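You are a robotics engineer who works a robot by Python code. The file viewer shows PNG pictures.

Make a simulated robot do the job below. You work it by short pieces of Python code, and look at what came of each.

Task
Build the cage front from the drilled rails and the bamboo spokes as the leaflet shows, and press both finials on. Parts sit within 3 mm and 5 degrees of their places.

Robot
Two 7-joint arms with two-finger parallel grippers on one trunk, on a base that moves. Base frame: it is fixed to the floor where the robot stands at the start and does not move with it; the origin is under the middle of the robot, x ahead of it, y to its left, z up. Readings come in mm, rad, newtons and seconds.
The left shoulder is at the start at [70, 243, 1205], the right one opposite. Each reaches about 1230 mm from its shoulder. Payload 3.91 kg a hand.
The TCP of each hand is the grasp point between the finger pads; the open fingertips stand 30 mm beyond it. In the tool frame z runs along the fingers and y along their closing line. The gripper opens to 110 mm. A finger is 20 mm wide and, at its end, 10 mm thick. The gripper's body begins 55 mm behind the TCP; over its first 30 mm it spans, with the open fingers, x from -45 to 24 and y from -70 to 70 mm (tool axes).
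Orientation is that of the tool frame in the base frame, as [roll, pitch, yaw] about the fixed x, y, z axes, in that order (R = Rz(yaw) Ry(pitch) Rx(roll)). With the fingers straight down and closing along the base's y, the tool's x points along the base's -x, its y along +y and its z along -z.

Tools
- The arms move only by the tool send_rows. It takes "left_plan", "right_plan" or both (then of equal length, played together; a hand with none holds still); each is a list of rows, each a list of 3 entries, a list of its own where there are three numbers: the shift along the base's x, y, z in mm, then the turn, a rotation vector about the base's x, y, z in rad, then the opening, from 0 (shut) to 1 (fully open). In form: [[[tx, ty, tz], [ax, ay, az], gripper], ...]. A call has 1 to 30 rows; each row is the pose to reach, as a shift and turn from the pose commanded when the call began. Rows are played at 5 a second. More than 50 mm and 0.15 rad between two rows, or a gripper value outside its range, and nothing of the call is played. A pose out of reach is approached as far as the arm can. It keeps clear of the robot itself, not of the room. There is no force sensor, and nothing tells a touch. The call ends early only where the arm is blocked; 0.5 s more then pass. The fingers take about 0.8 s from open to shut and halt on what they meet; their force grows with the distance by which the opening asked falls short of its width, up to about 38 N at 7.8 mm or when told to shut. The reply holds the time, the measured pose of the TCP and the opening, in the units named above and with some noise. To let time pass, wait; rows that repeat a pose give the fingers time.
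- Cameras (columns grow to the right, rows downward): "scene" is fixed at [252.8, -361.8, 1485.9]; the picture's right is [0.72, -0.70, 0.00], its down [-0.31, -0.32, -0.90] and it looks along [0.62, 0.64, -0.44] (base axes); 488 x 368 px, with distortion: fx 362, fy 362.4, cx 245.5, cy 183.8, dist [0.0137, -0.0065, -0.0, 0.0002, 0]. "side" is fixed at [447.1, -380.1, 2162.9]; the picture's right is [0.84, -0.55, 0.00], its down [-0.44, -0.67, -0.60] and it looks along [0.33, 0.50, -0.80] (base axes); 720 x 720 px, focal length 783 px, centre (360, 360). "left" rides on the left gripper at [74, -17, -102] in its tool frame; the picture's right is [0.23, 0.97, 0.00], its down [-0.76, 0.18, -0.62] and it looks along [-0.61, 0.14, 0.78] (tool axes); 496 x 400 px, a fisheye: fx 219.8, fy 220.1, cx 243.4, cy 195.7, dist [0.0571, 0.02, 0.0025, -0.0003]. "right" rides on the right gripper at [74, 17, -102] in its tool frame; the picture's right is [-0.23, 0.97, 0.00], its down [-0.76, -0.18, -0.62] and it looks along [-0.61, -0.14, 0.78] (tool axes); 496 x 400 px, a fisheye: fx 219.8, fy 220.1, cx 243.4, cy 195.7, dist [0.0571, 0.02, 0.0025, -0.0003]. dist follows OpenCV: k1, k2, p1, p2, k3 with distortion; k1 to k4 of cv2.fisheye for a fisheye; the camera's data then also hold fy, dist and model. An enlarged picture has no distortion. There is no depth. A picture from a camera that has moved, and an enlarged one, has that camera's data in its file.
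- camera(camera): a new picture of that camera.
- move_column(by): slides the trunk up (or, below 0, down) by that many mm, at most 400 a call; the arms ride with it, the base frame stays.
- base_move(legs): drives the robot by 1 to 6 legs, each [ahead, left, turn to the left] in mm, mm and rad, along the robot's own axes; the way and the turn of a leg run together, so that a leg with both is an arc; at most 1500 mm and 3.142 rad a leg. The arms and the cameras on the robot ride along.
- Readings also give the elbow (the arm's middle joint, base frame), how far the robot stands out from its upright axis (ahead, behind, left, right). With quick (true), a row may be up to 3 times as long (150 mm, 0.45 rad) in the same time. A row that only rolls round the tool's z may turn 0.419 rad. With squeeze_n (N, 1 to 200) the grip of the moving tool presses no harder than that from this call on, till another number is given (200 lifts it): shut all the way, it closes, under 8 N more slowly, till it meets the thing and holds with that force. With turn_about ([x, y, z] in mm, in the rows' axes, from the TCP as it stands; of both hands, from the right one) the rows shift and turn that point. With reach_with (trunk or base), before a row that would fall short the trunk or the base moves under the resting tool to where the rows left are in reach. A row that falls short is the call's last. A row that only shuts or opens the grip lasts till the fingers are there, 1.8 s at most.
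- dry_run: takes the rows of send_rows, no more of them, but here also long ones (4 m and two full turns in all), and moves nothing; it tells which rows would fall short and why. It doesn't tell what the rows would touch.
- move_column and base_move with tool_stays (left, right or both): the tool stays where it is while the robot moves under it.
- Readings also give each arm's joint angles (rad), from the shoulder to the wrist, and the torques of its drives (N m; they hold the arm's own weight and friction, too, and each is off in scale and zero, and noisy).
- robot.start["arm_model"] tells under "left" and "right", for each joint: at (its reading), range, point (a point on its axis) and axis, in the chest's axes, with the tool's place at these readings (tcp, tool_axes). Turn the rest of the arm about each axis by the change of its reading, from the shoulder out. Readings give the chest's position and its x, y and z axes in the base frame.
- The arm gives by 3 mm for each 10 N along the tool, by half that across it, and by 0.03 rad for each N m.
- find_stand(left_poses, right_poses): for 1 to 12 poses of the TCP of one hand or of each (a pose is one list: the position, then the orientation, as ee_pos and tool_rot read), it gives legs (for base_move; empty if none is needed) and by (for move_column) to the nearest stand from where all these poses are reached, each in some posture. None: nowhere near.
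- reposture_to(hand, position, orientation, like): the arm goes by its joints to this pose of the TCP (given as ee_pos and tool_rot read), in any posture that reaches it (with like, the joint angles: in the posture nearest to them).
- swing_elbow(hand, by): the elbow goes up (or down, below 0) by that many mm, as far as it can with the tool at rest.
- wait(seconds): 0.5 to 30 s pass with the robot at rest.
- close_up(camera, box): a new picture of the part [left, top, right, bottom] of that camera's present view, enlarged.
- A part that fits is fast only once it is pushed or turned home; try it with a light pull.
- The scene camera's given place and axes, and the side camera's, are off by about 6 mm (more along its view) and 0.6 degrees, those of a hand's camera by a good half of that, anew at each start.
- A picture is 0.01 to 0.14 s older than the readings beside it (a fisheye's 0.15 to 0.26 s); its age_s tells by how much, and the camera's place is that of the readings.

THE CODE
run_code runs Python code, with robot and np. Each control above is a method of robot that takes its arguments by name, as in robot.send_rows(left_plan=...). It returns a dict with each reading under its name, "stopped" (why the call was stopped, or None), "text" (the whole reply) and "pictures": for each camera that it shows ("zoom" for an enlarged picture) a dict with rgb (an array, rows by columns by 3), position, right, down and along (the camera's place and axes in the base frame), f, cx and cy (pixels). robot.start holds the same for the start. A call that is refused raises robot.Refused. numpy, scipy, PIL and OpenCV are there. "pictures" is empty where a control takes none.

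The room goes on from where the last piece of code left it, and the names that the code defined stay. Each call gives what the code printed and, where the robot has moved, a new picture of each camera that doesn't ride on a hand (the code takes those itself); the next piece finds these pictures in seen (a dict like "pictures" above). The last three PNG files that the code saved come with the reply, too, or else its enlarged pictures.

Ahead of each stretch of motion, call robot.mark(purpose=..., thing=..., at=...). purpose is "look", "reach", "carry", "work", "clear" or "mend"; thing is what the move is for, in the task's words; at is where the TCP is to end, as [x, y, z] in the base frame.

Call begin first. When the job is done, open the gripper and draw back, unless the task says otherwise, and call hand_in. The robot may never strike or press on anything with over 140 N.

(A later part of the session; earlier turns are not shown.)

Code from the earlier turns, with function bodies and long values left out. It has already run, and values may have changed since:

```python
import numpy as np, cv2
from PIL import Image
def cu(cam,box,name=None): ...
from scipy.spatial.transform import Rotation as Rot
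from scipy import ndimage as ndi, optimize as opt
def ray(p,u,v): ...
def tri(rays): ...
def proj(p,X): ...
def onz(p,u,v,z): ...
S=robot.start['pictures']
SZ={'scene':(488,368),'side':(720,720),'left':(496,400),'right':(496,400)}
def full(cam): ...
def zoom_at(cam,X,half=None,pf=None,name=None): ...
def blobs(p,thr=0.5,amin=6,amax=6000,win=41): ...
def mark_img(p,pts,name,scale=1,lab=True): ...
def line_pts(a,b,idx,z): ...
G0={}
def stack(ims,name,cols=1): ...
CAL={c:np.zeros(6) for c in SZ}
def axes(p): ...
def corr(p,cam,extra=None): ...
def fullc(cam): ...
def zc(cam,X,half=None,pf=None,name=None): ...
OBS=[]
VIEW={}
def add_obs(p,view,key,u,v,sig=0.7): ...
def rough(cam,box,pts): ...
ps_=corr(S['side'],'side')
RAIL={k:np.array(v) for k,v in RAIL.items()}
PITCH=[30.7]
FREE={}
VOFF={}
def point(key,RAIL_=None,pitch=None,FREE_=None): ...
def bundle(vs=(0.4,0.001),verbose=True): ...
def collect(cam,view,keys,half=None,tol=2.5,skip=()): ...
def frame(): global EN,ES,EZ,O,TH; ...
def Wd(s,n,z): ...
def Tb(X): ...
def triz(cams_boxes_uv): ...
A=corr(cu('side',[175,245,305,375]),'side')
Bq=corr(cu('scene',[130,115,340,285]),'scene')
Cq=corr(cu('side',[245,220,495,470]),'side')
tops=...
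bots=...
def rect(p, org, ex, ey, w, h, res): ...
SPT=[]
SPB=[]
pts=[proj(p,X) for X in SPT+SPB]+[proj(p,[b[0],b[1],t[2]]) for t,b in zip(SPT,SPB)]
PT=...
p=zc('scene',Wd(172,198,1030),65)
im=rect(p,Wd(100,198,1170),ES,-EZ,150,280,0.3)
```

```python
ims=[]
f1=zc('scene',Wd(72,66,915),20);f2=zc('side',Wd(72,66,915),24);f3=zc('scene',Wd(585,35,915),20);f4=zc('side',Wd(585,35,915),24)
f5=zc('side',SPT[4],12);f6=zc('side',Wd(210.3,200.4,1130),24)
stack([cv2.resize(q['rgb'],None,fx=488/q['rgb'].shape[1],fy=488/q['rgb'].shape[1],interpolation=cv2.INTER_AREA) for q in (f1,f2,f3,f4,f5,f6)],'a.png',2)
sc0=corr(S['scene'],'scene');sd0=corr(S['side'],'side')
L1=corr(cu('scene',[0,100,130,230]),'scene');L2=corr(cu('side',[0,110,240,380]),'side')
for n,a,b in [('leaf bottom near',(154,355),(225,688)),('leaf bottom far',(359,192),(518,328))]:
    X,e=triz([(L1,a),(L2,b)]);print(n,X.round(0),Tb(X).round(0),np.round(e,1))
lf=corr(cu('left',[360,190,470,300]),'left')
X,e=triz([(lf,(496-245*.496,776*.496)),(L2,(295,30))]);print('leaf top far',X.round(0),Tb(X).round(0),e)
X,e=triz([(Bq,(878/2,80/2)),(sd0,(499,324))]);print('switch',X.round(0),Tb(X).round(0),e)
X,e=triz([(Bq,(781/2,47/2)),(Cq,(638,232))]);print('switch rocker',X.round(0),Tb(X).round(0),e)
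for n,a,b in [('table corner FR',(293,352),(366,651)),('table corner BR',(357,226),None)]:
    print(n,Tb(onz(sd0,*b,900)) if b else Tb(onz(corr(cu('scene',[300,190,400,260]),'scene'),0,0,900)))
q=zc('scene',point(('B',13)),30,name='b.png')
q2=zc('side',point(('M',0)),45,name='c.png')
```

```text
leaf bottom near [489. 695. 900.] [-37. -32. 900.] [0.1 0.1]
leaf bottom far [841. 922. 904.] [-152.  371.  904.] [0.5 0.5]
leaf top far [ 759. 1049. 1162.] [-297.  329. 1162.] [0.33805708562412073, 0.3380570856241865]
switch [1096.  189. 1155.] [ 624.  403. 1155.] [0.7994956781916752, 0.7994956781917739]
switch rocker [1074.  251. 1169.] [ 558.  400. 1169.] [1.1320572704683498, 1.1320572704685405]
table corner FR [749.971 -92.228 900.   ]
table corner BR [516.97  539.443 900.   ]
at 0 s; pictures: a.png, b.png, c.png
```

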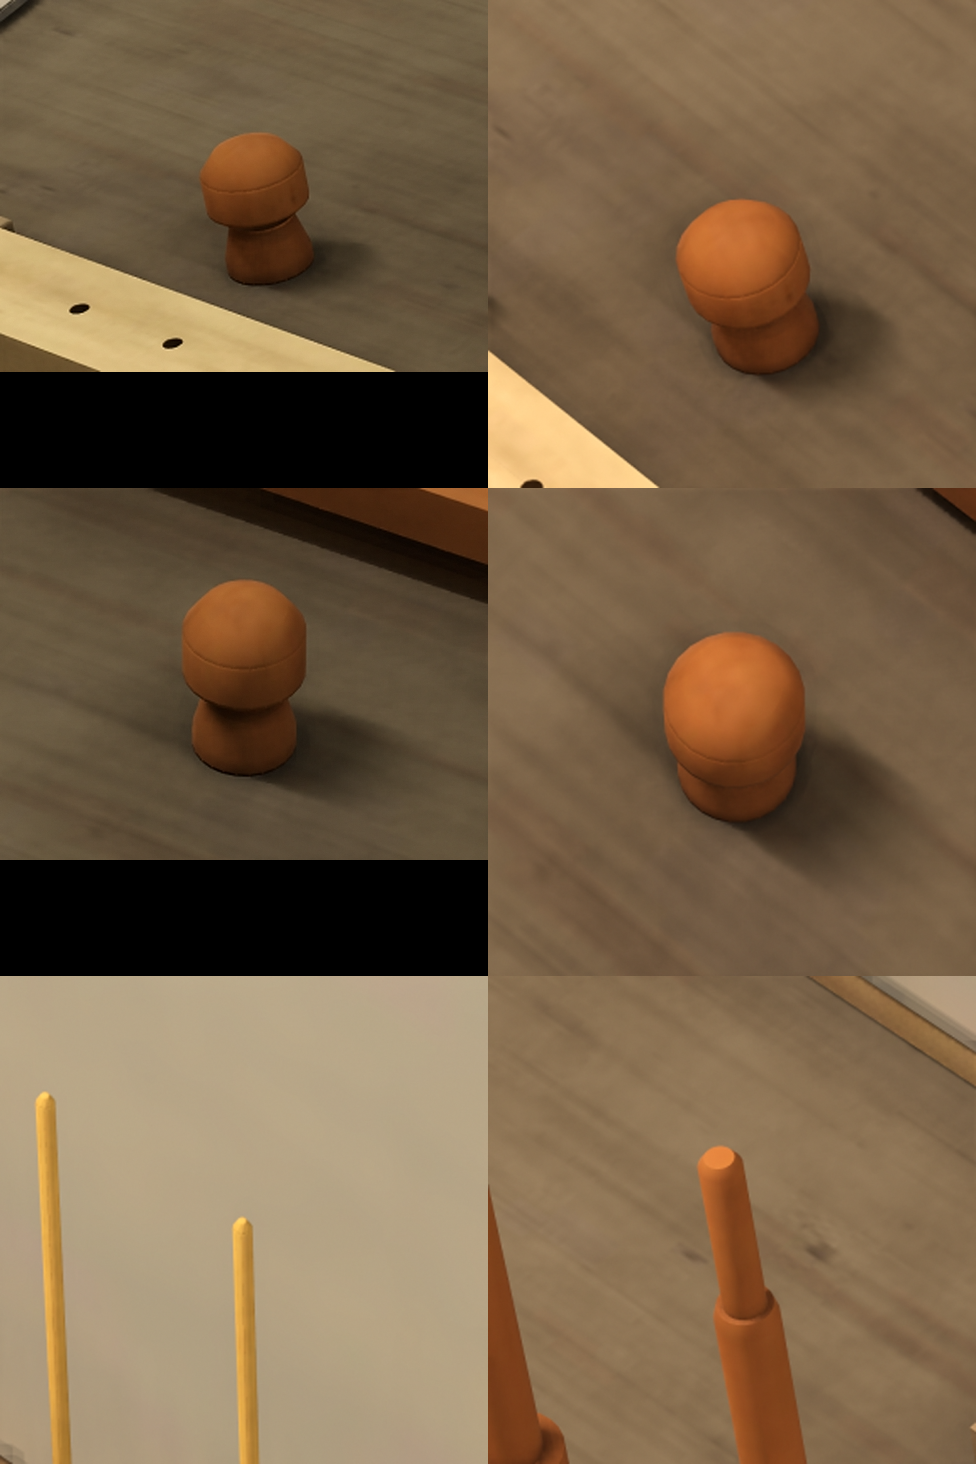

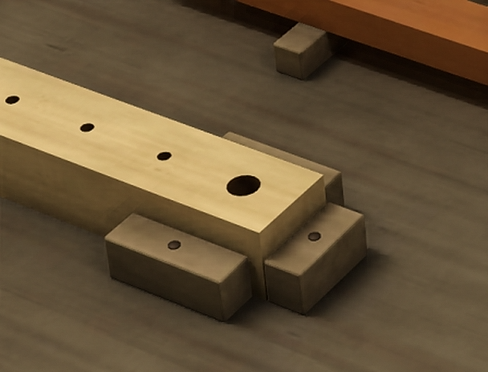

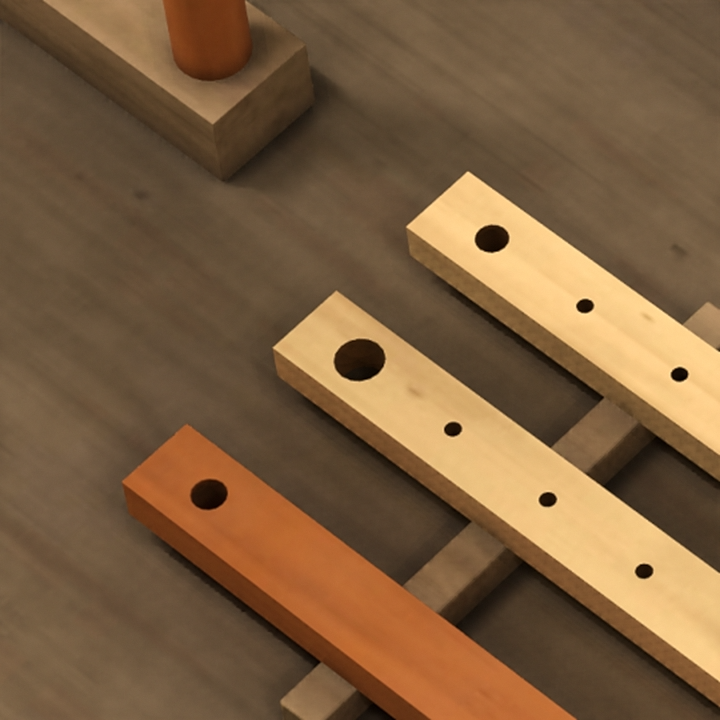

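```python
def vert_z(p,X,uv):
    o,d=ray(p,*uv);Y,_=tri([(o,d),(X,EZ)]);return Y[2]
for k,a,b,c in [('U',(469,172),(407,229),(409,253)),('M',(336,291),(274,347),(275,371)),('C',(188,425),(123,482),(126,511))]:
    z=RAIL[k][2];Xa=onz(q2,*a,z);Xb=onz(q2,*b,z);print(k,Tb(Xa)-Tb(RAIL[k][:3]),Tb(Xb)-Tb(RAIL[k][:3]),'bottom',vert_z(q2,Xb,c))
z=RAIL['B'][2];Xa=onz(q,324,173,z);Xb=onz(q,260,232,z);print(Tb(Xa),Tb(Xb),vert_z(q,Xb,(264,302)))
# silhouette width profile of a standing turned part, as seen by a camera
def sil_plane(p,X0,z0,z1,w,res):
    v=X0-p['position'];v[2]=0;v/=np.linalg.norm(v);ex=np.cross(v,EZ)
    return rect(p,np.array([X0[0],X0[1],z1])-ex*w/2,ex,-EZ,w,z1-z0,res)
def ruler(im,z1,res,step=10):
    im=np.ascontiguousarray(im)
    for z in range(int(z1//step*step),int(z1-im.shape[0]*res),-step):
        y=int((z1-z)/res);cv2.line(im,(0,y),(12,y),(0,255,0),1);cv2.putText(im,str(z),(14,y+4),0,0.4,(0,255,0),1)
    return im
P2=Wd(210.3,200.4,1000)
ims=[]
for z0,z1 in [(1090,1160),(980,1050),(895,965)]:
    p=zc('scene',Wd(210.3,200.4,(z0+z1)/2),24);ims.append(ruler(sil_plane(p,P2.copy(),z0,z1,32,0.1),z1,0.1,5))
stack(ims,'a.png',3)
F1,e=triz([(f1,(256,168)),(f2,((742-488)*720/488,250*720/488))]);print(Tb(F1),e)
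F1b,e=triz([(f1,(270,263)),(f2,((766-488)*720/488,330*720/488))]);print(Tb(F1b),e)
F2b,e=triz([(f3,(244,740-488)),(f4,((736-488)*720/488,(770-488)*720/488))]);print(Tb(F2b),e)
stack([ruler(sil_plane(f1,F1b.copy(),890,950,40,0.1),950,.1,5),ruler(sil_plane(f3,F2b.copy(),890,950,40,0.1),950,.1,5)],'b.png',2)
```

```text
U [-18.174  10.976  -0.   ] [-17.841 -11.36   -0.   ] bottom 910.8603675449211
M [-18.505  10.861   0.   ] [-18.382 -10.647   0.   ] bottom 910.7560758089999
C [-17.828  10.839   0.   ] [-18.049 -10.644   0.   ] bottom 910.1085273394631
[420.229  16.831 922.363] [420.675 -15.4   922.363] 896.0595458574279
[ 81.774  62.938 924.535] [0.20094559171640416, 0.20094559171615115]
[ 80.095  62.905 896.69 ] [0.00928586446697309, 0.009285864466765095]
[584.621  35.953 897.859] [0.08047343530970881, 0.08047343530974256]
at 0 s; pictures: a.png, b.png
```

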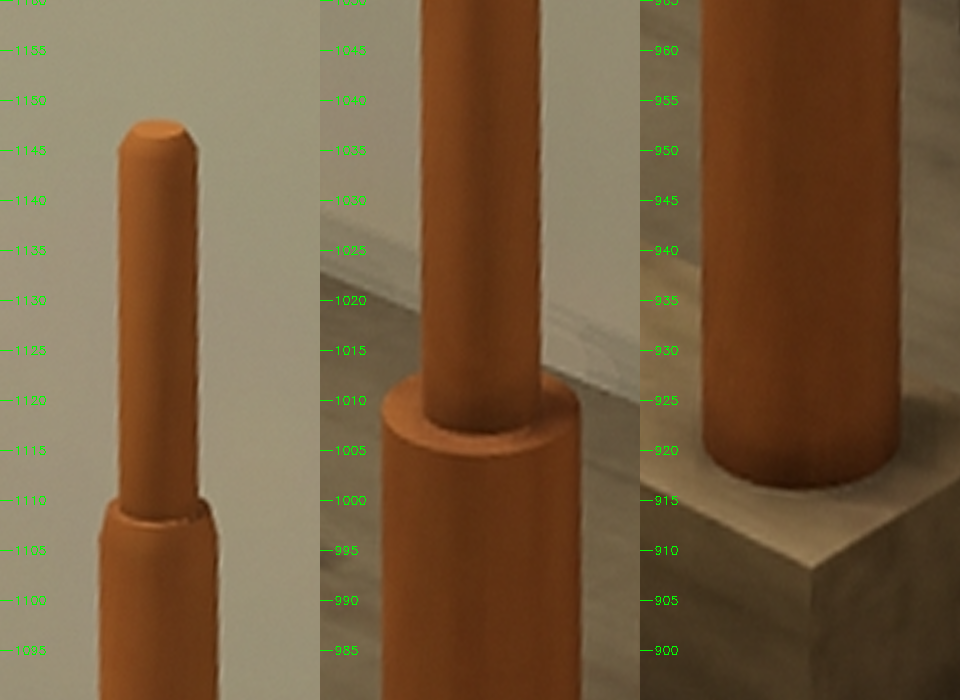

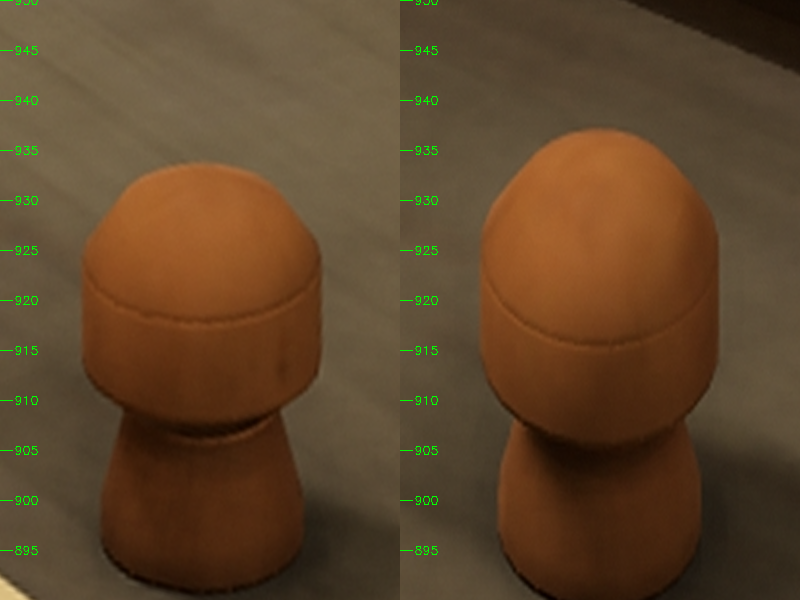

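```python
def rpy(r): return Rot.from_euler('xyz',r).as_matrix()
R0=np.diag([-1.,1,-1])
def Rz(a): return Rot.from_rotvec([0,0,a]).as_matrix()
LAST=dict(robot.start)
def meas(h='left'): return np.array(LAST[h+'_ee_pos'],float),rpy(LAST[h+'_tool_rot'])
def finger_pts(P,R,w):
    return [P+R@np.array([x,sy*(w/2+t),30]) for sy in(-1,1) for x in(-10,10) for t in(0,10)]
P,R=meas();fp=finger_pts(P,R,110)
ims=[]
for cam,h in [('scene',24),('side',36)]:
    p=zc(cam,P+R@[0,0,10],h);ims.append(mark_img(p,[proj(p,X) for X in fp],None,720/p['rgb'].shape[1],False))
for sy in(-1,1):
    p=zc('left',P+R@[0,sy*55,15],35);ims.append(mark_img(p,[proj(p,X) for X in fp],None,720/p['rgb'].shape[1],False))
stack(ims,'a.png',2)
CMD={'left':[np.array(robot.start['left_ee_pos'],float),rpy(robot.start['left_tool_rot']),1.0],'right':[np.array(robot.start['right_ee_pos'],float),rpy(robot.start['right_tool_rot']),1.0]}
def rel(P,R,g,h='left'):
    return [[float(x) for x in P-CMD[h][0]],[float(x) for x in Rot.from_matrix(R@CMD[h][1].T).as_rotvec()],float(g)]
RS=Rz(TH)@R0            # closing along the rails, camera on the robot's side
RN1=Rz(TH+np.pi/2)@R0   # closing across the rails, camera to the right
RN2=Rz(TH-np.pi/2)@R0   # closing across the rails, camera to the left
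def dry(poses,h='left'):
    return robot.dry_run(**{h+'_plan':[rel(P,R,0.3,h) for P,R in poses]})['text']
print(dry([(Wd(130,200,1200),RS),(Wd(130,200,1105),RS),(Wd(0,0,1140),RS),(Wd(403,0,1140),RS),(Wd(610,324,1130),RS),(Wd(610,324,1345),RS),(Wd(372,0,1345),RS),(Wd(31,0,1345),RS),(Wd(31,0,1150),RS),(Wd(80,63,940),RS),(Wd(585,36,940),RS),(Wd(655,321,1020),RS)]))
for RN in (RN1,RN2):
    print(dry([(Wd(505,156,1200),RN),(Wd(505,156,940),RN),(Wd(505,203,940),RN),(Wd(505,156,1200),RN),(Wd(201,0,1200),RN),(Wd(201,0,1040),RN)]))
```

```text
left hand would fall short: row 5, 6, 7, 11, 12 (row 5: joint 1, 2 at its end (1 is at the shoulder); short by 117.0 mm and 0.0 rad; another posture of the arm reaches the last pose; with reach_with the robot looks for a place from which the rows are in reach)
left hand would fall short: row 3 (row 3: joint 1, 2 at its end (1 is at the shoulder); short by 16.0 mm and 0.0 rad; another posture of the arm reaches the last pose; with reach_with the robot looks for a place from which the rows are in reach)
left hand would fall short: row 3 (row 3: joint 1, 2 at its end (1 is at the shoulder); short by 9.0 mm and 0.0 rad; another posture of the arm reaches the last pose; with reach_with the robot looks for a place from which the rows are in reach)
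at 0 s; pictures: scene, side, a.png
```

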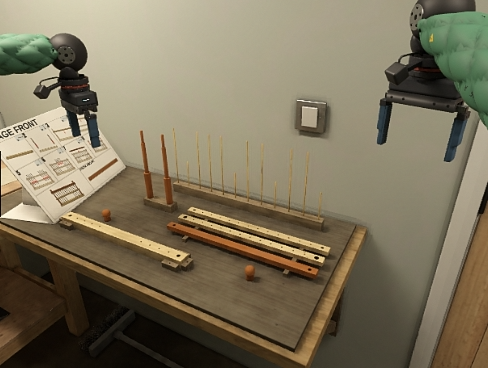

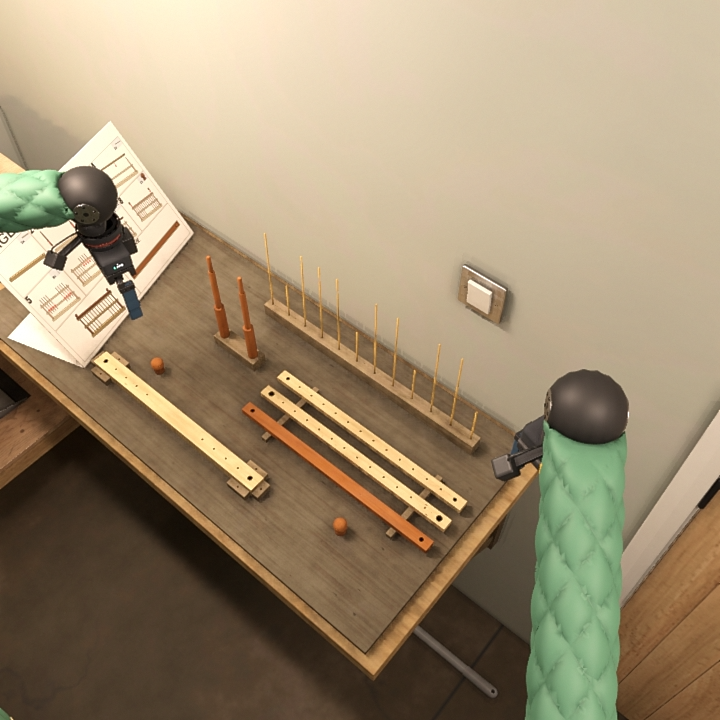

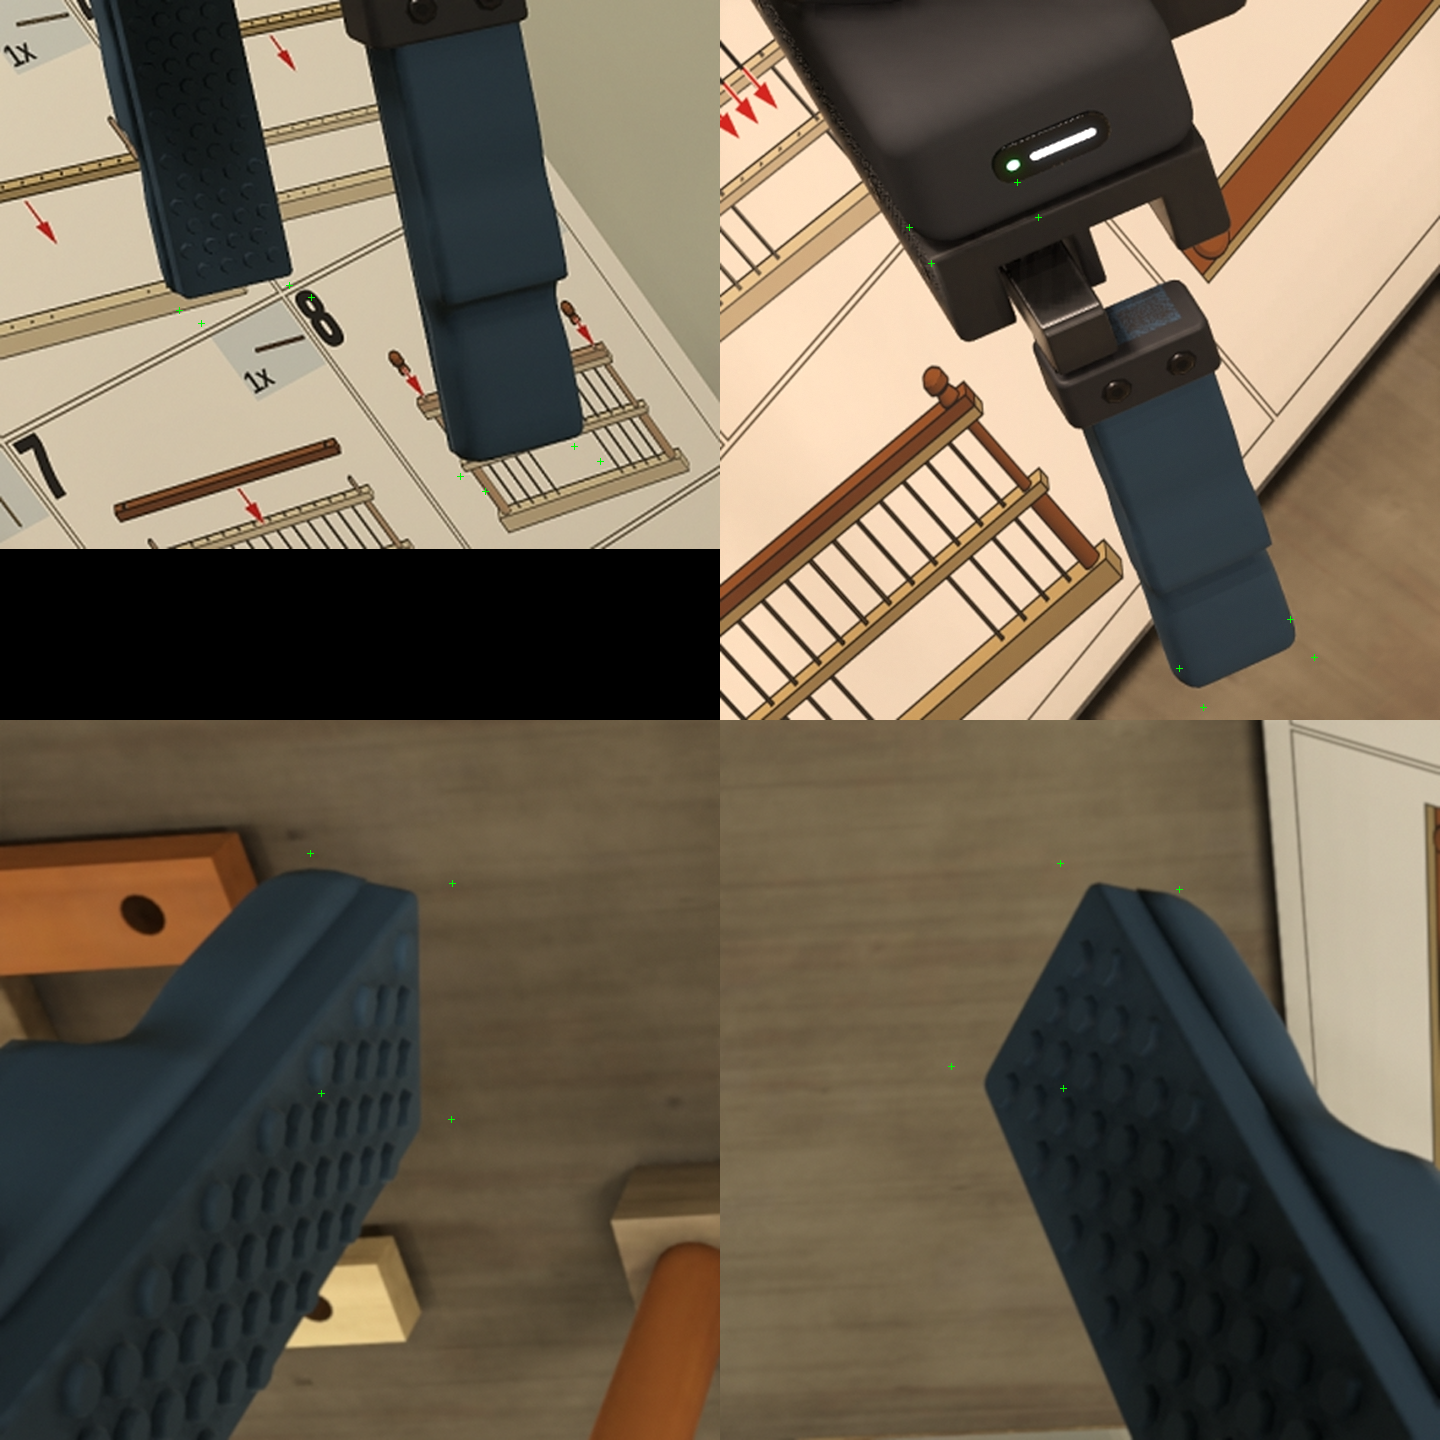

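```python
AM=robot.start['arm_model']
def fk(q,h='left',chest=None,pts=False):
    m=AM[h];R=np.eye(3);t=np.zeros(3);J=[];PP=[]
    for i in range(7):
        a=np.array(m['axis'][i]);a=a/np.linalg.norm(a);p=np.array(m['point'][i])
        J.append(R@a);PP.append(R@p+t)
        Ri=Rot.from_rotvec(a*(q[i]-m['at'][i])).as_matrix()
        t=t+R@(p-Ri@p);R=R@Ri
    P=R@np.array(m['tcp'])+t;Rt=R@np.array(m['tool_axes']).T
    cp,ca=chest or (np.array(robot.start['chest position']),np.array(robot.start['chest axes']).T)
    P=cp+ca@P;Rt=ca@Rt
    if pts: return P,Rt,[cp+ca@x for x in PP],[ca@a for a in J]
    return P,Rt
P_,R_,PP,JJ=fk(AM['left']['at'],pts=True);print(P_,R_,np.array(PP))
def ik(P,R,q0,h='left',chest=None,wq=0.02,ez=None):
    rng=np.array(AM[h]['range'])
    def f(q):
        p,r,pp,_=fk(q,h,chest,True)
        out=[(p-P),200*Rot.from_matrix(r@R.T).as_rotvec(),wq*(q-q0)*10]
        if ez is not None: out.append([0.02*(pp[3][2]-ez)])
        return np.concatenate(out)
    s=opt.least_squares(f,np.clip(q0,rng[:,0]+1e-3,rng[:,1]-1e-3),bounds=(rng[:,0],rng[:,1]))
    p,r,pp,_=fk(s.x,h,chest,True)
    return s.x,np.linalg.norm(p-P),pp[3],np.minimum(s.x-rng[:,0],rng[:,1]-s.x).min()
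KEY=[(Wd(130,200,1200),RS),(Wd(130,200,1105),RS),(Wd(0,0,1140),RS),(Wd(403,0,1140),RS),(Wd(610,324,1130),RS),(Wd(610,324,1345),RS),(Wd(372,0,1345),RS),(Wd(31,0,1345),RS),(Wd(31,0,1150),RS),(Wd(80,63,940),RS),(Wd(585,36,940),RS),(Wd(655,321,1020),RS)]
rng=np.array(AM['left']['range']);rs=np.random.RandomState(0);sols=[]
for k in range(60):
    q,e,el,mg=ik(*KEY[0],rs.uniform(rng[:,0],rng[:,1]),wq=0.002)
    if e<1: sols.append((q,el,mg))
for q,el,mg in sorted(sols,key=lambda s:-s[2]): print(q.round(2),el.round(0),round(mg,2))
print(robot.find_stand(left_poses=[list(map(float,[*P,*Rot.from_matrix(R).as_euler('xyz')])) for P,R in KEY])['text'])
```

```text
[ 583.353  585.884 1192.665] [[-1.     0.001  0.008]
 [ 0.001  1.     0.002]
 [-0.008  0.002 -1.   ]] [[  69.615  155.605 1205.526]
 [  69.617  242.206 1205.566]
 [  70.855  396.657 1255.396]
 [ 110.817  755.123 1376.083]
 [ 271.219  722.658 1386.486]
 [ 581.706  585.554 1382.696]
 [ 582.228  585.589 1327.687]]
[-0.61  2.13  0.54  1.54  2.03 -1.45  0.54] [ 269.  691. 1435.] 0.44
[-0.73  2.05  0.76  1.54  1.92 -1.55  0.58] [ 271.  711. 1388.] 0.42
[-0.52  2.23  0.33  1.54  2.16 -1.34  0.48] [ 271.  661. 1485.] 0.33
[ 2.08  1.18 -1.9   1.54 -1.39  1.72 -2.51] [ 282.  730. 1310.] 0.29
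[ 2.28 -0.12  2.19  1.54  0.78  1.21  2.4 ] [ 492.  207. 1543.] 0.28
[ 2.28 -0.12  2.19  1.54  0.79  1.21  2.4 ] [ 494.  206. 1541.] 0.28
[ 1.96  1.2  -1.75  1.54 -1.43  1.77 -2.5 ] [ 287.  732. 1289.] 0.24
[ 1.9   1.2  -1.67  1.54  1.69 -1.79  0.64] [ 289.  733. 1278.] 0.22
[ 2.13 -0.21  1.97  1.54 -2.14 -1.35 -0.86] [ 532.  165. 1478.] 0.2
[ 1.65 -0.24  1.32  1.54  1.5   1.84  2.12] [ 601.  147. 1256.] 0.16
[ 1.75  1.2  -1.46  1.54 -1.51  1.85 -2.5 ] [ 297.  732. 1250.] 0.16
[ 1.66 -0.25  1.34  1.54 -1.65 -1.82 -1.02] [ 600.  145. 1262.] 0.15
[ 1.7  -0.25  1.39  1.54  1.45  1.78  2.13] [ 597.  142. 1281.] 0.15
[ 1.94 -0.26  1.71  1.54  1.21  1.54  2.19] [ 568.  140. 1392.] 0.14
[ 1.62 -0.24  1.29  1.54  1.53  1.86  2.12] [ 602.  150. 1244.] 0.14
[ 1.78 -0.26  1.5   1.54  1.37  1.7   2.14] [ 589.  137. 1318.] 0.14
[ 1.61 -0.23  1.28  1.54 -1.61 -1.87 -1.02] [ 603.  151. 1240.] 0.13
[ 1.6  -0.23  1.25  1.54  1.55  1.89  2.12] [ 604.  154. 1231.] 0.11
[ 1.64  1.19 -1.31  1.54 -1.56  1.89 -2.49] [ 303.  731. 1231.] 0.11
[2.46 0.04 2.47 1.54 0.44 1.06 2.64] [ 433.  289. 1605.] 0.1
[-0.46  2.49 -0.    1.54  2.5  -1.13  0.27] [ 295.  570. 1574.] 0.07
[ 1.52  1.18 -1.15  1.54 -1.6   1.94 -2.49] [ 310.  728. 1209.] 0.06
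[ 1.49  1.17 -1.11  1.54 -1.62  1.96 -2.5 ] [ 312.  727. 1203.] 0.05
[ 1.42  1.15 -1.01  1.54  1.49 -1.99  0.64] [ 318.  724. 1188.] 0.01
[ 1.39  1.15 -0.97  1.54 -1.67  2.01 -2.5 ] [ 320.  722. 1182.] 0.0
[ 1.39  1.15 -0.97  1.54 -1.67  2.01 -2.5 ] [ 320.  722. 1182.] 0.0
[-1.15  1.95  1.36  1.54  1.72 -1.76  0.64] [ 285.  732. 1293.] 0.0
[-0.47  2.57 -0.08  1.54  2.61 -1.09  0.2 ] [ 306.  539. 1593.] 0.0
[ 1.5  -0.19  1.12  1.54  1.67  2.01  2.12] [ 607.  173. 1182.] 0.0
[ 1.39  1.15 -0.97  1.54 -1.67  2.01 -2.5 ] [ 320.  722. 1182.] 0.0
[ 1.39  1.15 -0.97  1.54 -1.67  2.01 -2.5 ] [ 320.  722. 1182.] 0.0
[ 1.5  -0.19  1.12  1.54  1.67  2.01  2.12] [ 607.  173. 1182.] 0.0
[ 1.5  -0.19  1.12  1.54 -1.48 -2.01 -1.02] [ 607.  173. 1182.] 0.0
[ 1.39  1.15 -0.97  1.54 -1.67  2.01 -2.5 ] [ 320.  722. 1182.] 0.0
[ 1.39  1.15 -0.97  1.54 -1.67  2.01 -2.5 ] [ 320.  722. 1182.] 0.0
[ 1.39  1.15 -0.97  1.54  1.48 -2.01  0.64] [ 320.  723. 1182.] 0.0
[ 1.39  1.15 -0.97  1.54  1.48 -2.01  0.64] [ 320.  723. 1182.] 0.0
[ 1.5  -0.19  1.12  1.54  1.67  2.01  2.12] [ 607.  173. 1182.] 0.0
[ 1.39  1.15 -0.97  1.54  1.48 -2.01  0.64] [ 320.  723. 1182.] 0.0
[-0.47  2.57 -0.08  1.54  2.61 -1.09  0.2 ] [ 306.  539. 1593.] 0.0
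[ 1.39  1.15 -0.97  1.54  1.48 -2.01  0.64] [ 320.  723. 1182.] 0.0
[2.51 0.12 2.57 1.54 0.28 1.02 2.74] [ 410.  327. 1619.] 0.0
[-0.47  2.57 -0.08  1.54  2.61 -1.09  0.2 ] [ 306.  539. 1593.] 0.0
[ 1.5  -0.19  1.12  1.54  1.67  2.01  2.12] [ 607.  173. 1182.] 0.0
[ 2.51  1.03 -2.57  1.54 -1.14  1.47 -2.59] [ 269.  696. 1426.] 0.0
[ 1.39  1.15 -0.97  1.54  1.48 -2.01  0.64] [ 320.  723. 1182.] 0.0
[ 1.5  -0.19  1.12  1.54 -1.48 -2.01 -1.02] [ 607.  173. 1182.] 0.0
[-0.47  2.57 -0.08  1.54 -0.53  1.09 -2.94] [ 306.  539. 1593.] 0.0
legs: [[150.0, 0.0, 0.0]]
by: 100.0
at 0 s; pictures: scene, side
```

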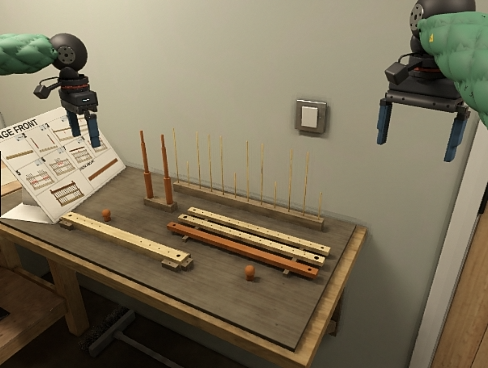

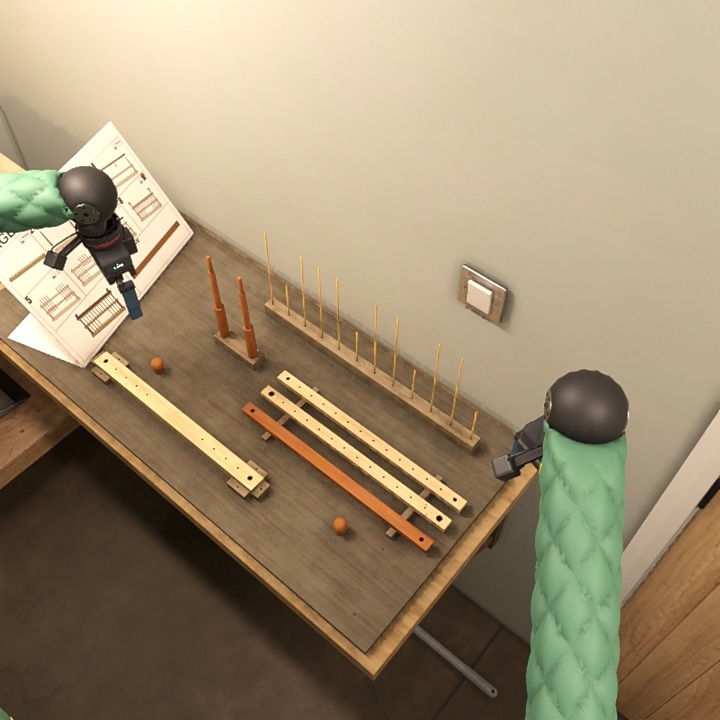

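```python
OFFM=np.array([11,4,-8.4])
cp=np.array(robot.start['chest position']);ca=np.array(robot.start['chest axes']).T
KEY2=KEY+[(Wd(610,324,1165),RS),(Wd(505,203,940),RN1),(Wd(505,203,940),RN2),(Wd(201,0,1200),RN1),(Wd(201,0,1200),RN2)]
for dz in (0,100):
    q=np.array([2.0,1.18,-1.85,1.54,1.75,-1.73,0.64]);print('dz',dz)
    for P,R in KEY2:
        q1,e,el,mg=ik(P,R,q,chest=(cp+OFFM+[0,0,dz],ca));print(Tb(P).round(0),q1.round(2),round(e,1),el.round(0),round(mg,2))
qa=np.array(robot.start['left_joint angles'])
for z in (1230,1260):
  for q0 in ([2.0,1.18,-1.85,1.54,1.75,-1.73,0.64],[2.2,1.15,-2.1,1.54,1.85,-1.6,0.64]):
    qb,e,el,mg=ik(Wd(130,200,z),RS,np.array(q0),chest=(cp+OFFM,ca));print(qb.round(2),el.round(0),mg)
    for t in np.linspace(0,1,7):
        p,r,pp,_=fk(qa+(qb-qa)*t,chest=(cp+OFFM,ca),pts=True);print('  ',Tb(p).round(0),r[:,2].round(2),pp[3].round(0))
```

```text
dz 0
[ 130.  200. 1200.] [ 2.04  1.2  -1.83  1.57  1.74 -1.76  0.65] 0.0 [ 287.  738. 1292.] 0.25
[ 130.  200. 1105.] [ 1.95  1.24 -1.88  1.62  1.7  -1.62  0.66] 0.0 [ 280.  746. 1265.] 0.39
[   0.    0. 1140.] [ 2.06  1.67 -1.75  1.99  1.65 -1.87  0.62] 0.0 [  67.  788. 1182.] 0.14
[ 403.    0. 1140.] [ 2.01  1.04 -1.82  2.1   1.83 -1.57  1.33] 0.0 [ 361.  694. 1319.] 0.41
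[ 610.  324. 1130.] [ 1.8   0.4  -1.78  1.01  1.81 -1.58  0.88] 0.0 [ 581.  424. 1305.] 0.42
[ 610.  324. 1345.] [ 1.98  0.28 -1.74  0.73  1.88 -1.82  0.75] 0.0 [ 570.  360. 1400.] 0.19
[ 372.    0. 1345.] [ 2.25  1.01 -1.74  1.93  2.06 -1.82  1.25] 0.0 [ 333.  684. 1393.] 0.18
[  31.   -0. 1345.] [ 2.97  1.43 -2.42  1.83  1.88 -2.01  0.7 ] 11.2 [ 126.  778. 1292.] 0.0
[  31.   -0. 1150.] [ 2.07  1.64 -1.76  2.01  1.68 -1.86  0.69] 0.0 [  85.  788. 1192.] 0.14
[ 80.  63. 940.] [ 1.85  1.51 -1.99  1.94  1.53 -1.43  0.73] 0.0 [ 149.  784. 1201.] 0.57
[585.  36. 940.] [ 1.68  0.68 -1.84  1.89  1.59 -1.35  1.49] 0.0 [ 521.  560. 1237.] 0.62
[ 655.  321. 1020.] [ 1.69  0.34 -1.8   0.98  1.77 -1.48  0.91] 0.0 [ 600.  393. 1250.] 0.53
[ 610.  324. 1165.] [ 1.83  0.39 -1.77  0.98  1.83 -1.62  0.87] 0.0 [ 579.  419. 1322.] 0.39
[505. 203. 940.] [ 1.71  0.71 -1.9   1.56  1.68 -1.33  2.68] 0.0 [ 511.  573. 1245.] 0.32
[505. 203. 940.] [ 1.66  0.72 -1.83  1.56  1.64 -1.37 -0.46] 0.0 [ 509.  577. 1226.] 0.64
[ 201.    0. 1200.] [ 2.16  1.38 -1.82  2.08  1.83 -1.8   2.59] 0.0 [ 202.  770. 1267.] 0.21
[ 201.    0. 1200.] [ 2.08  1.38 -1.73  2.08  1.82 -1.82 -0.55] 0.0 [ 205.  770. 1260.] 0.19
dz 100
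[ 130.  200. 1200.] [ 1.95  1.24 -1.88  1.62  1.69 -1.61  0.66] 0.0 [ 280.  746. 1364.] 0.39
[ 130.  200. 1105.] [ 1.85  1.25 -1.93  1.64  1.65 -1.47  0.66] 0.0 [ 282.  747. 1341.] 0.53
[   0.    0. 1140.] [ 1.96  1.71 -1.86  2.02  1.57 -1.69  0.61] 0.0 [  47.  787. 1272.] 0.32
[ 403.    0. 1140.] [ 1.88  1.05 -1.87  2.13  1.68 -1.47  1.35] 0.0 [ 370.  697. 1377.] 0.38
[ 610.  324. 1130.] [ 1.71  0.42 -1.8   1.04  1.77 -1.48  0.9 ] 0.0 [ 586.  432. 1357.] 0.53
[ 610.  324. 1345.] [ 1.9   0.36 -1.76  0.9   1.85 -1.71  0.83] 0.0 [ 575.  400. 1458.] 0.3
[ 372.    0. 1345.] [ 2.14  1.06 -1.78  2.04  1.95 -1.71  1.27] 0.0 [ 333.  701. 1451.] 0.29
[  31.   -0. 1345.] [ 0.41  1.71 -0.04  1.94  1.84 -1.86  0.67] 0.0 [  85.  782. 1381.] 0.14
[  31.   -0. 1150.] [ 1.97  1.68 -1.86  2.05  1.59 -1.69  0.67] 0.0 [  65.  788. 1279.] 0.32
[ 80.  63. 940.] [ 1.73  1.46 -2.07  1.9   1.47 -1.24  0.74] 0.0 [ 172.  781. 1294.] 0.49
[585.  36. 940.] [ 1.55  0.66 -1.86  1.85  1.47 -1.28  1.5 ] 0.0 [ 528.  552. 1276.] 0.66
[ 655.  321. 1020.] [ 1.59  0.33 -1.82  0.96  1.73 -1.38  0.91] 0.0 [ 604.  387. 1298.] 0.62
[ 610.  324. 1165.] [ 1.74  0.41 -1.8   1.04  1.78 -1.52  0.89] 0.0 [ 585.  430. 1374.] 0.49
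[505. 203. 940.] [ 1.57  0.69 -1.89  1.51  1.59 -1.25  2.68] 0.0 [ 519.  565. 1286.] 0.32
[505. 203. 940.] [ 1.56  0.7  -1.88  1.51  1.58 -1.26 -0.46] 0.0 [ 518.  566. 1283.] 0.69
[ 201.    0. 1200.] [ 2.03  1.42 -1.87  2.14  1.71 -1.66  2.58] 0.0 [ 190.  775. 1339.] 0.34
[ 201.    0. 1200.] [ 1.99  1.42 -1.83  2.14  1.71 -1.67 -0.56] 0.0 [ 191.  776. 1336.] 0.34
[ 2.07  1.19 -1.82  1.54  1.75 -1.8   0.64] [ 291.  735. 1302.] 0.21101116002951414
   [  94.   38. 1184.] [ 0.01  0.   -1.  ] [ 122.  759. 1367.]
   [  25.   42. 1162.] [ 0.03 -0.09 -1.  ] [  84.  778. 1303.]
   [   3.   59. 1128.] [ 0.04 -0.19 -0.98] [  90.  787. 1237.]
   [  24.   93. 1104.] [ 0.03 -0.24 -0.97] [ 133.  786. 1194.]
   [  67.  134. 1111.] [ 0.   -0.24 -0.97] [ 196.  776. 1189.]
   [ 110.  173. 1153.] [-0.01 -0.15 -0.99] [ 256.  758. 1227.]
   [ 130.  200. 1230.] [-0.  0. -1.] [ 291.  735. 1302.]
[ 2.27  1.16 -2.09  1.54  1.83 -1.71  0.63] [ 281.  729. 1342.] 0.2982215675960074
   [  94.   38. 1184.] [ 0.01  0.   -1.  ] [ 122.  759. 1367.]
   [  24.   41. 1154.] [ 0.03 -0.12 -0.99] [  81.  779. 1299.]
   [  12.   60. 1111.] [ 0.04 -0.23 -0.97] [  92.  787. 1231.]
   [  44.   96. 1085.] [ 0.02 -0.3  -0.96] [ 142.  785. 1191.]
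   [  95.  139. 1095.] [-0.01 -0.28 -0.96] [ 209.  773. 1197.]
   [ 132.  177. 1143.] [-0.02 -0.17 -0.98] [ 264.  754. 1251.]
   [ 130.  200. 1230.] [-0.  0. -1.] [ 281.  729. 1342.]
[ 2.1   1.17 -1.81  1.52  1.76 -1.84  0.64] [ 295.  730. 1313.] 0.17144153661104733
   [  94.   38. 1184.] [ 0.01  0.   -1.  ] [ 122.  759. 1367.]
   [  23.   43. 1165.] [ 0.03 -0.09 -0.99] [  84.  778. 1301.]
   [   2.   61. 1133.] [ 0.04 -0.19 -0.98] [  92.  787. 1235.]
   [  23.   96. 1113.] [ 0.03 -0.25 -0.97] [ 137.  785. 1193.]
   [  67.  138. 1125.] [ 0.   -0.24 -0.97] [ 202.  774. 1190.]
   [ 110.  176. 1174.] [-0.01 -0.16 -0.99] [ 263.  756. 1233.]
   [ 130.  200. 1260.] [-0.  0. -1.] [ 295.  730. 1313.]
[ 2.3   1.14 -2.08  1.52  1.85 -1.75  0.62] [ 284.  724. 1353.] 0.2602593045436987
   [  94.   38. 1184.] [ 0.01  0.   -1.  ] [ 122.  759. 1367.]
   [  23.   41. 1156.] [ 0.03 -0.12 -0.99] [  82.  779. 1297.]
   [  11.   61. 1116.] [ 0.04 -0.24 -0.97] [  93.  787. 1228.]
   [  44.   99. 1094.] [ 0.02 -0.3  -0.95] [ 146.  784. 1190.]
   [  95.  143. 1109.] [-0.01 -0.29 -0.96] [ 215.  771. 1199.]
   [ 133.  180. 1165.] [-0.02 -0.18 -0.98] [ 269.  751. 1258.]
   [ 130.  200. 1260.] [-0.  0. -1.] [ 284.  724. 1353.]
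at 0 s; pictures: none, as the robot has not moved
```

```python
print(dry([(Wd(130,200,1200),RS),(Wd(130,200,1105),RS),(Wd(130,200,1140),RS),(Wd(0,0,1140),RS),(Wd(0,0,1105),RS),(Wd(0,0,1200),RS),(Wd(210,200,1200),RS),(Wd(210,200,1105),RS),(Wd(403,0,1140),RS),(Wd(403,0,1100),RS),(Wd(403,0,1200),RS)]))
for RN in (RN1,RN2):
  for s0 in (505,490,475):
    print(s0,dry([(Wd(403,0,1200),RS),(Wd(s0,156,1000),RN),(Wd(s0,156,938),RN),(Wd(s0,156,1200),RN),(Wd(201,0,1200),RN),(Wd(201,0,1040),RN),(Wd(201,0,1100),RN),(Wd(s0,203,1000),RN),(Wd(s0,203,938),RN),(Wd(s0,203,1200),RN),(Wd(201,0,1200),RN)])[:130])
for s0 in (150,335,427,473,519):
    print(s0,dry([(Wd(s0,324,1180),RS),(Wd(s0,324,1130),RS),(Wd(s0,324,1165),RS),(Wd(31,0,1345),RS),(Wd(31,0,1150),RS)])[:130])
for s0 in (124,279,372):
    print(s0,dry([(Wd(335,324,1165),RS),(Wd(s0,0,1345),RS),(Wd(s0,0,1150),RS)])[:130])
```

```text
every row is in reach
505 left hand would fall short: row 9 (row 9: joint 1, 2 at its end (1 is at the shoulder); short by 21.0 mm and 0.0 rad; another post
490 every row is in reach
475 every row is in reach
505 left hand would fall short: row 9 (row 9: joint 1, 2 at its end (1 is at the shoulder); short by 21.0 mm and 0.0 rad; another post
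490 every row is in reach
475 every row is in reach
150 every row is in reach
335 every row is in reach
427 every row is in reach
473 left hand would fall short: row 1, 2, 3 (row 1: joint 1, 2 at its end (1 is at the shoulder); short by 10.0 mm and 0.0 rad; anothe
519 left hand would fall short: row 1, 2, 3 (row 1: joint 1, 2 at its end (1 is at the shoulder); short by 42.0 mm and 0.017 rad; anot
124 every row is in reach
279 every row is in reach
372 every row is in reach
at 0 s; pictures: scene, side
```

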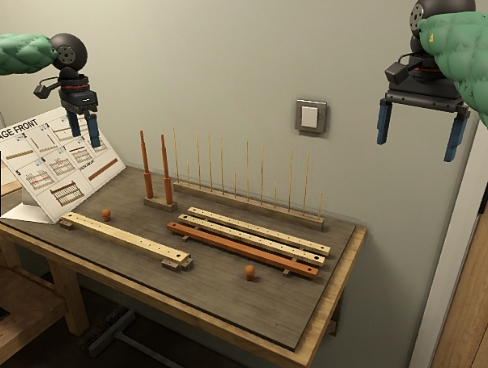

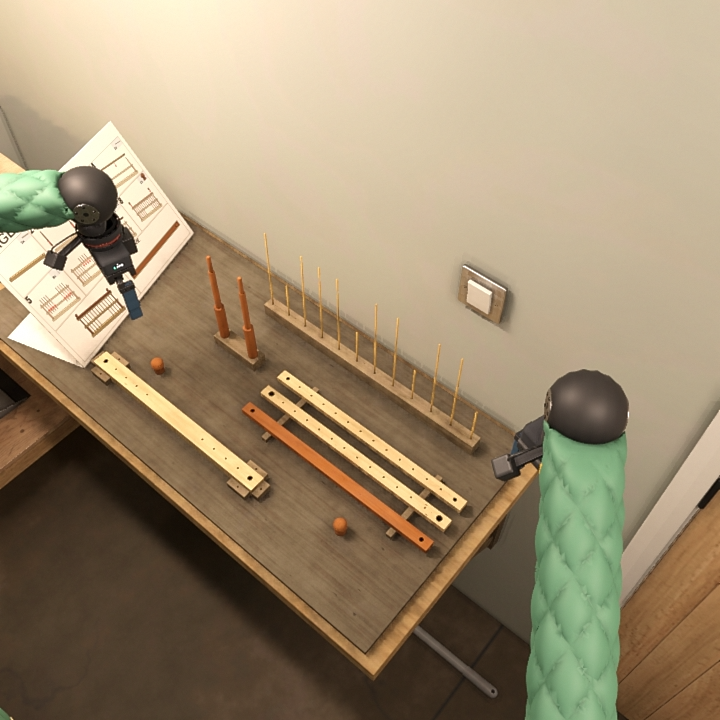

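```python
from scipy.spatial.transform import Slerp
LOG=[]
def plan(wps,vmax=44,acc=20,h='left',vend=None):
    # wps: (P,R,g,blend,vcap of the leg that ends here); gives absolute rows
    Ps=[CMD[h][0]]+[np.array(w[0],float) for w in wps];Rs=[CMD[h][1]]+[w[1] for w in wps];gs=[CMD[h][2]]+[w[2] for w in wps]
    bl=[0]+[(w[3] if len(w)>3 else 0) for w in wps];vc=[(w[4] if len(w)>4 else vmax) for w in wps];n=len(wps)
    L=[max(np.linalg.norm(Ps[i+1]-Ps[i]),1e-6) for i in range(n)]
    def lin(u):
        i=min(int(u),n-1);return Ps[i]+(Ps[i+1]-Ps[i])*(u-i)
    U=np.linspace(0,n,n*200+1);X=np.array([lin(u) for u in U])
    for i in range(1,n):
        if bl[i]>0:
            a=min(bl[i]/L[i-1],.5 if i>1 else .95);b=min(bl[i]/L[i],.5 if i<n-1 else .95);A_,B_=lin(i-a),lin(i+b)
            m=(U>=i-a)&(U<=i+b);t=np.where(U[m]<i,(U[m]-(i-a))/a/2,.5+(U[m]-i)/b/2)[:,None]
            X[m]=(1-t)**2*A_+2*t*(1-t)*Ps[i]+t*t*B_
    RR=Slerp(np.arange(n+1),Rot.from_matrix(np.array(Rs)));Rd=RR(U)
    dth=(Rd[1:]*Rd[:-1].inv()).magnitude();ds=np.maximum(np.maximum(np.linalg.norm(np.diff(X,axis=0),axis=1),dth*44/0.135),1e-5)
    v=np.array([vc[min(int(u),n-1)] for u in U],float);v[0]=acc*.25;v[-1]=vend or min(acc*.15,v[-1])
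    for i in range(1,n):
        if bl[i]==0: v[i*200]=min(v[i*200],max(vc[i-1],vc[i]) if abs((Ps[i]-Ps[i-1])@(Ps[i+1]-Ps[i]))/L[i-1]/L[i]>0.95 else 4)
    for i in range(1,len(v)): v[i]=min(v[i],np.sqrt(v[i-1]**2+2*acc*ds[i-1]))
    for i in range(len(v)-2,-1,-1): v[i]=min(v[i],np.sqrt(v[i+1]**2+2*acc*.7*ds[i]))
    T=np.concatenate([[0],np.cumsum(ds/((v[1:]+v[:-1])/2))]);N=max(int(np.ceil(T[-1])),1)
    us=np.interp(np.arange(1,N+1)*T[-1]/N,T,U);us[-1]=n
    return [(np.array([np.interp(u,U,X[:,k]) for k in range(3)]),RR(u).as_matrix(),float(np.interp(u,np.arange(n+1),gs))) for u in us]
def play(rows,h='left',show=True,**kw):
    while rows:
        ch,rows=rows[:30],rows[30:]
        r=robot.send_rows(**{h+'_plan':[rel(P,R,g,h) for P,R,g in ch]},**kw)
        LAST.update({k:v for k,v in r.items() if k!='pictures'})
        CMD[h]=[ch[-1][0].copy(),ch[-1][1].copy(),ch[-1][2]]
        P,R=meas(h);LOG.append((r['time_s'],CMD[h][0],CMD[h][1],P,R,r[h+'_joint angles'],r[h+'_joint torques']))
        if show: print('t',r['time_s'],'rows',len(ch),'tcp',Tb(P).round(1),'err',(Tb(P)-Tb(CMD[h][0])).round(1),'rot mrad',(1000*Rot.from_matrix(R@CMD[h][1].T).as_rotvec()@np.stack([ES,EN,EZ],1)).round(0),'w',r[h+'_width'],'q',np.round(r[h+'_joint angles'],2),'chest',r['chest position'][2])
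        if r['stopped'] or 'short' in r['text']:
            print('STOPPED',r['stopped'],r['text']);raise RuntimeError('stopped')
    return r
def go(wps,h='left',vmax=44,acc=20,**kw): return play(plan(wps,vmax,acc,h),h,**kw)
def grip(w,h='left',**kw): return play([(CMD[h][0],CMD[h][1],w/110)],h,**kw)
def mk(purpose,thing,P): robot.mark(purpose=purpose,thing=thing,at=[float(round(x,1)) for x in P])
T1=Wd(130.5,200.2,1192)
mk('reach','first post',Wd(130.5,200.2,1105))
r=go([(T1,RS,36/110)]);print(r['text'])
p=fullc('left');Image.fromarray(p['rgb']).resize((992,800),Image.LANCZOS).save('a.png')
P,R=meas();print('cam in tool',R.T@(p['raw'][0]-P))
```

```text
t 2.4 rows 6 tcp [ 130.7  197.3 1191.8] err [ 0.2 -2.9 -0.2] rot mrad [-2.  4. -2.] w 36.1 q [-0.5   2.18  0.38  1.58  2.1  -1.37  0.52] chest 1204.4
time_s: 2.4
left_ee_pos: [756.8, 600.8, 1191.8]
left_tool_rot: [3.138, -0.002, -2.849]
left_width: 36.1
left_joint angles: [-0.504, 2.183, 0.375, 1.583, 2.1, -1.37, 0.522]
left_joint torques: [34.63, 32.52, 16.0, -10.52, -0.17, -0.05, -0.11]
left_elbow: [255.3, 677.2, 1470.9]
right_ee_pos: [901.2, -129.9, 1267.8]
right_tool_rot: [-3.136, -0.003, 3.141]
right_width: 110.1
right_joint angles: [1.689, 0.48, -1.248, 1.326, -1.564, 1.957, -2.276]
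right_joint torques: [53.11, 0.86, 13.65, -0.36, -0.4, 0.27, -0.1]
right_elbow: [560.6, -461.6, 1274.9]
left joints allow a turn about the tool's z of: [3.491, -2.793]
trunk travel left (down, up): [-650.0, 290.0]
robot x, y, heading: [-1.1, 0.8, 0.002]
stands out: [968.0, 270.0, 773.0, 554.0]
chest position: [11.4, 2.3, 1204.4]
chest axes: [[1.0, -0.0001, -0.0099], [0.0001, 1.0, -0.0026], [0.0099, 0.0026, 0.9999]]
cam in tool [  73.966  -16.369 -102.012]
at 2 s; pictures: scene, side, a.png
```

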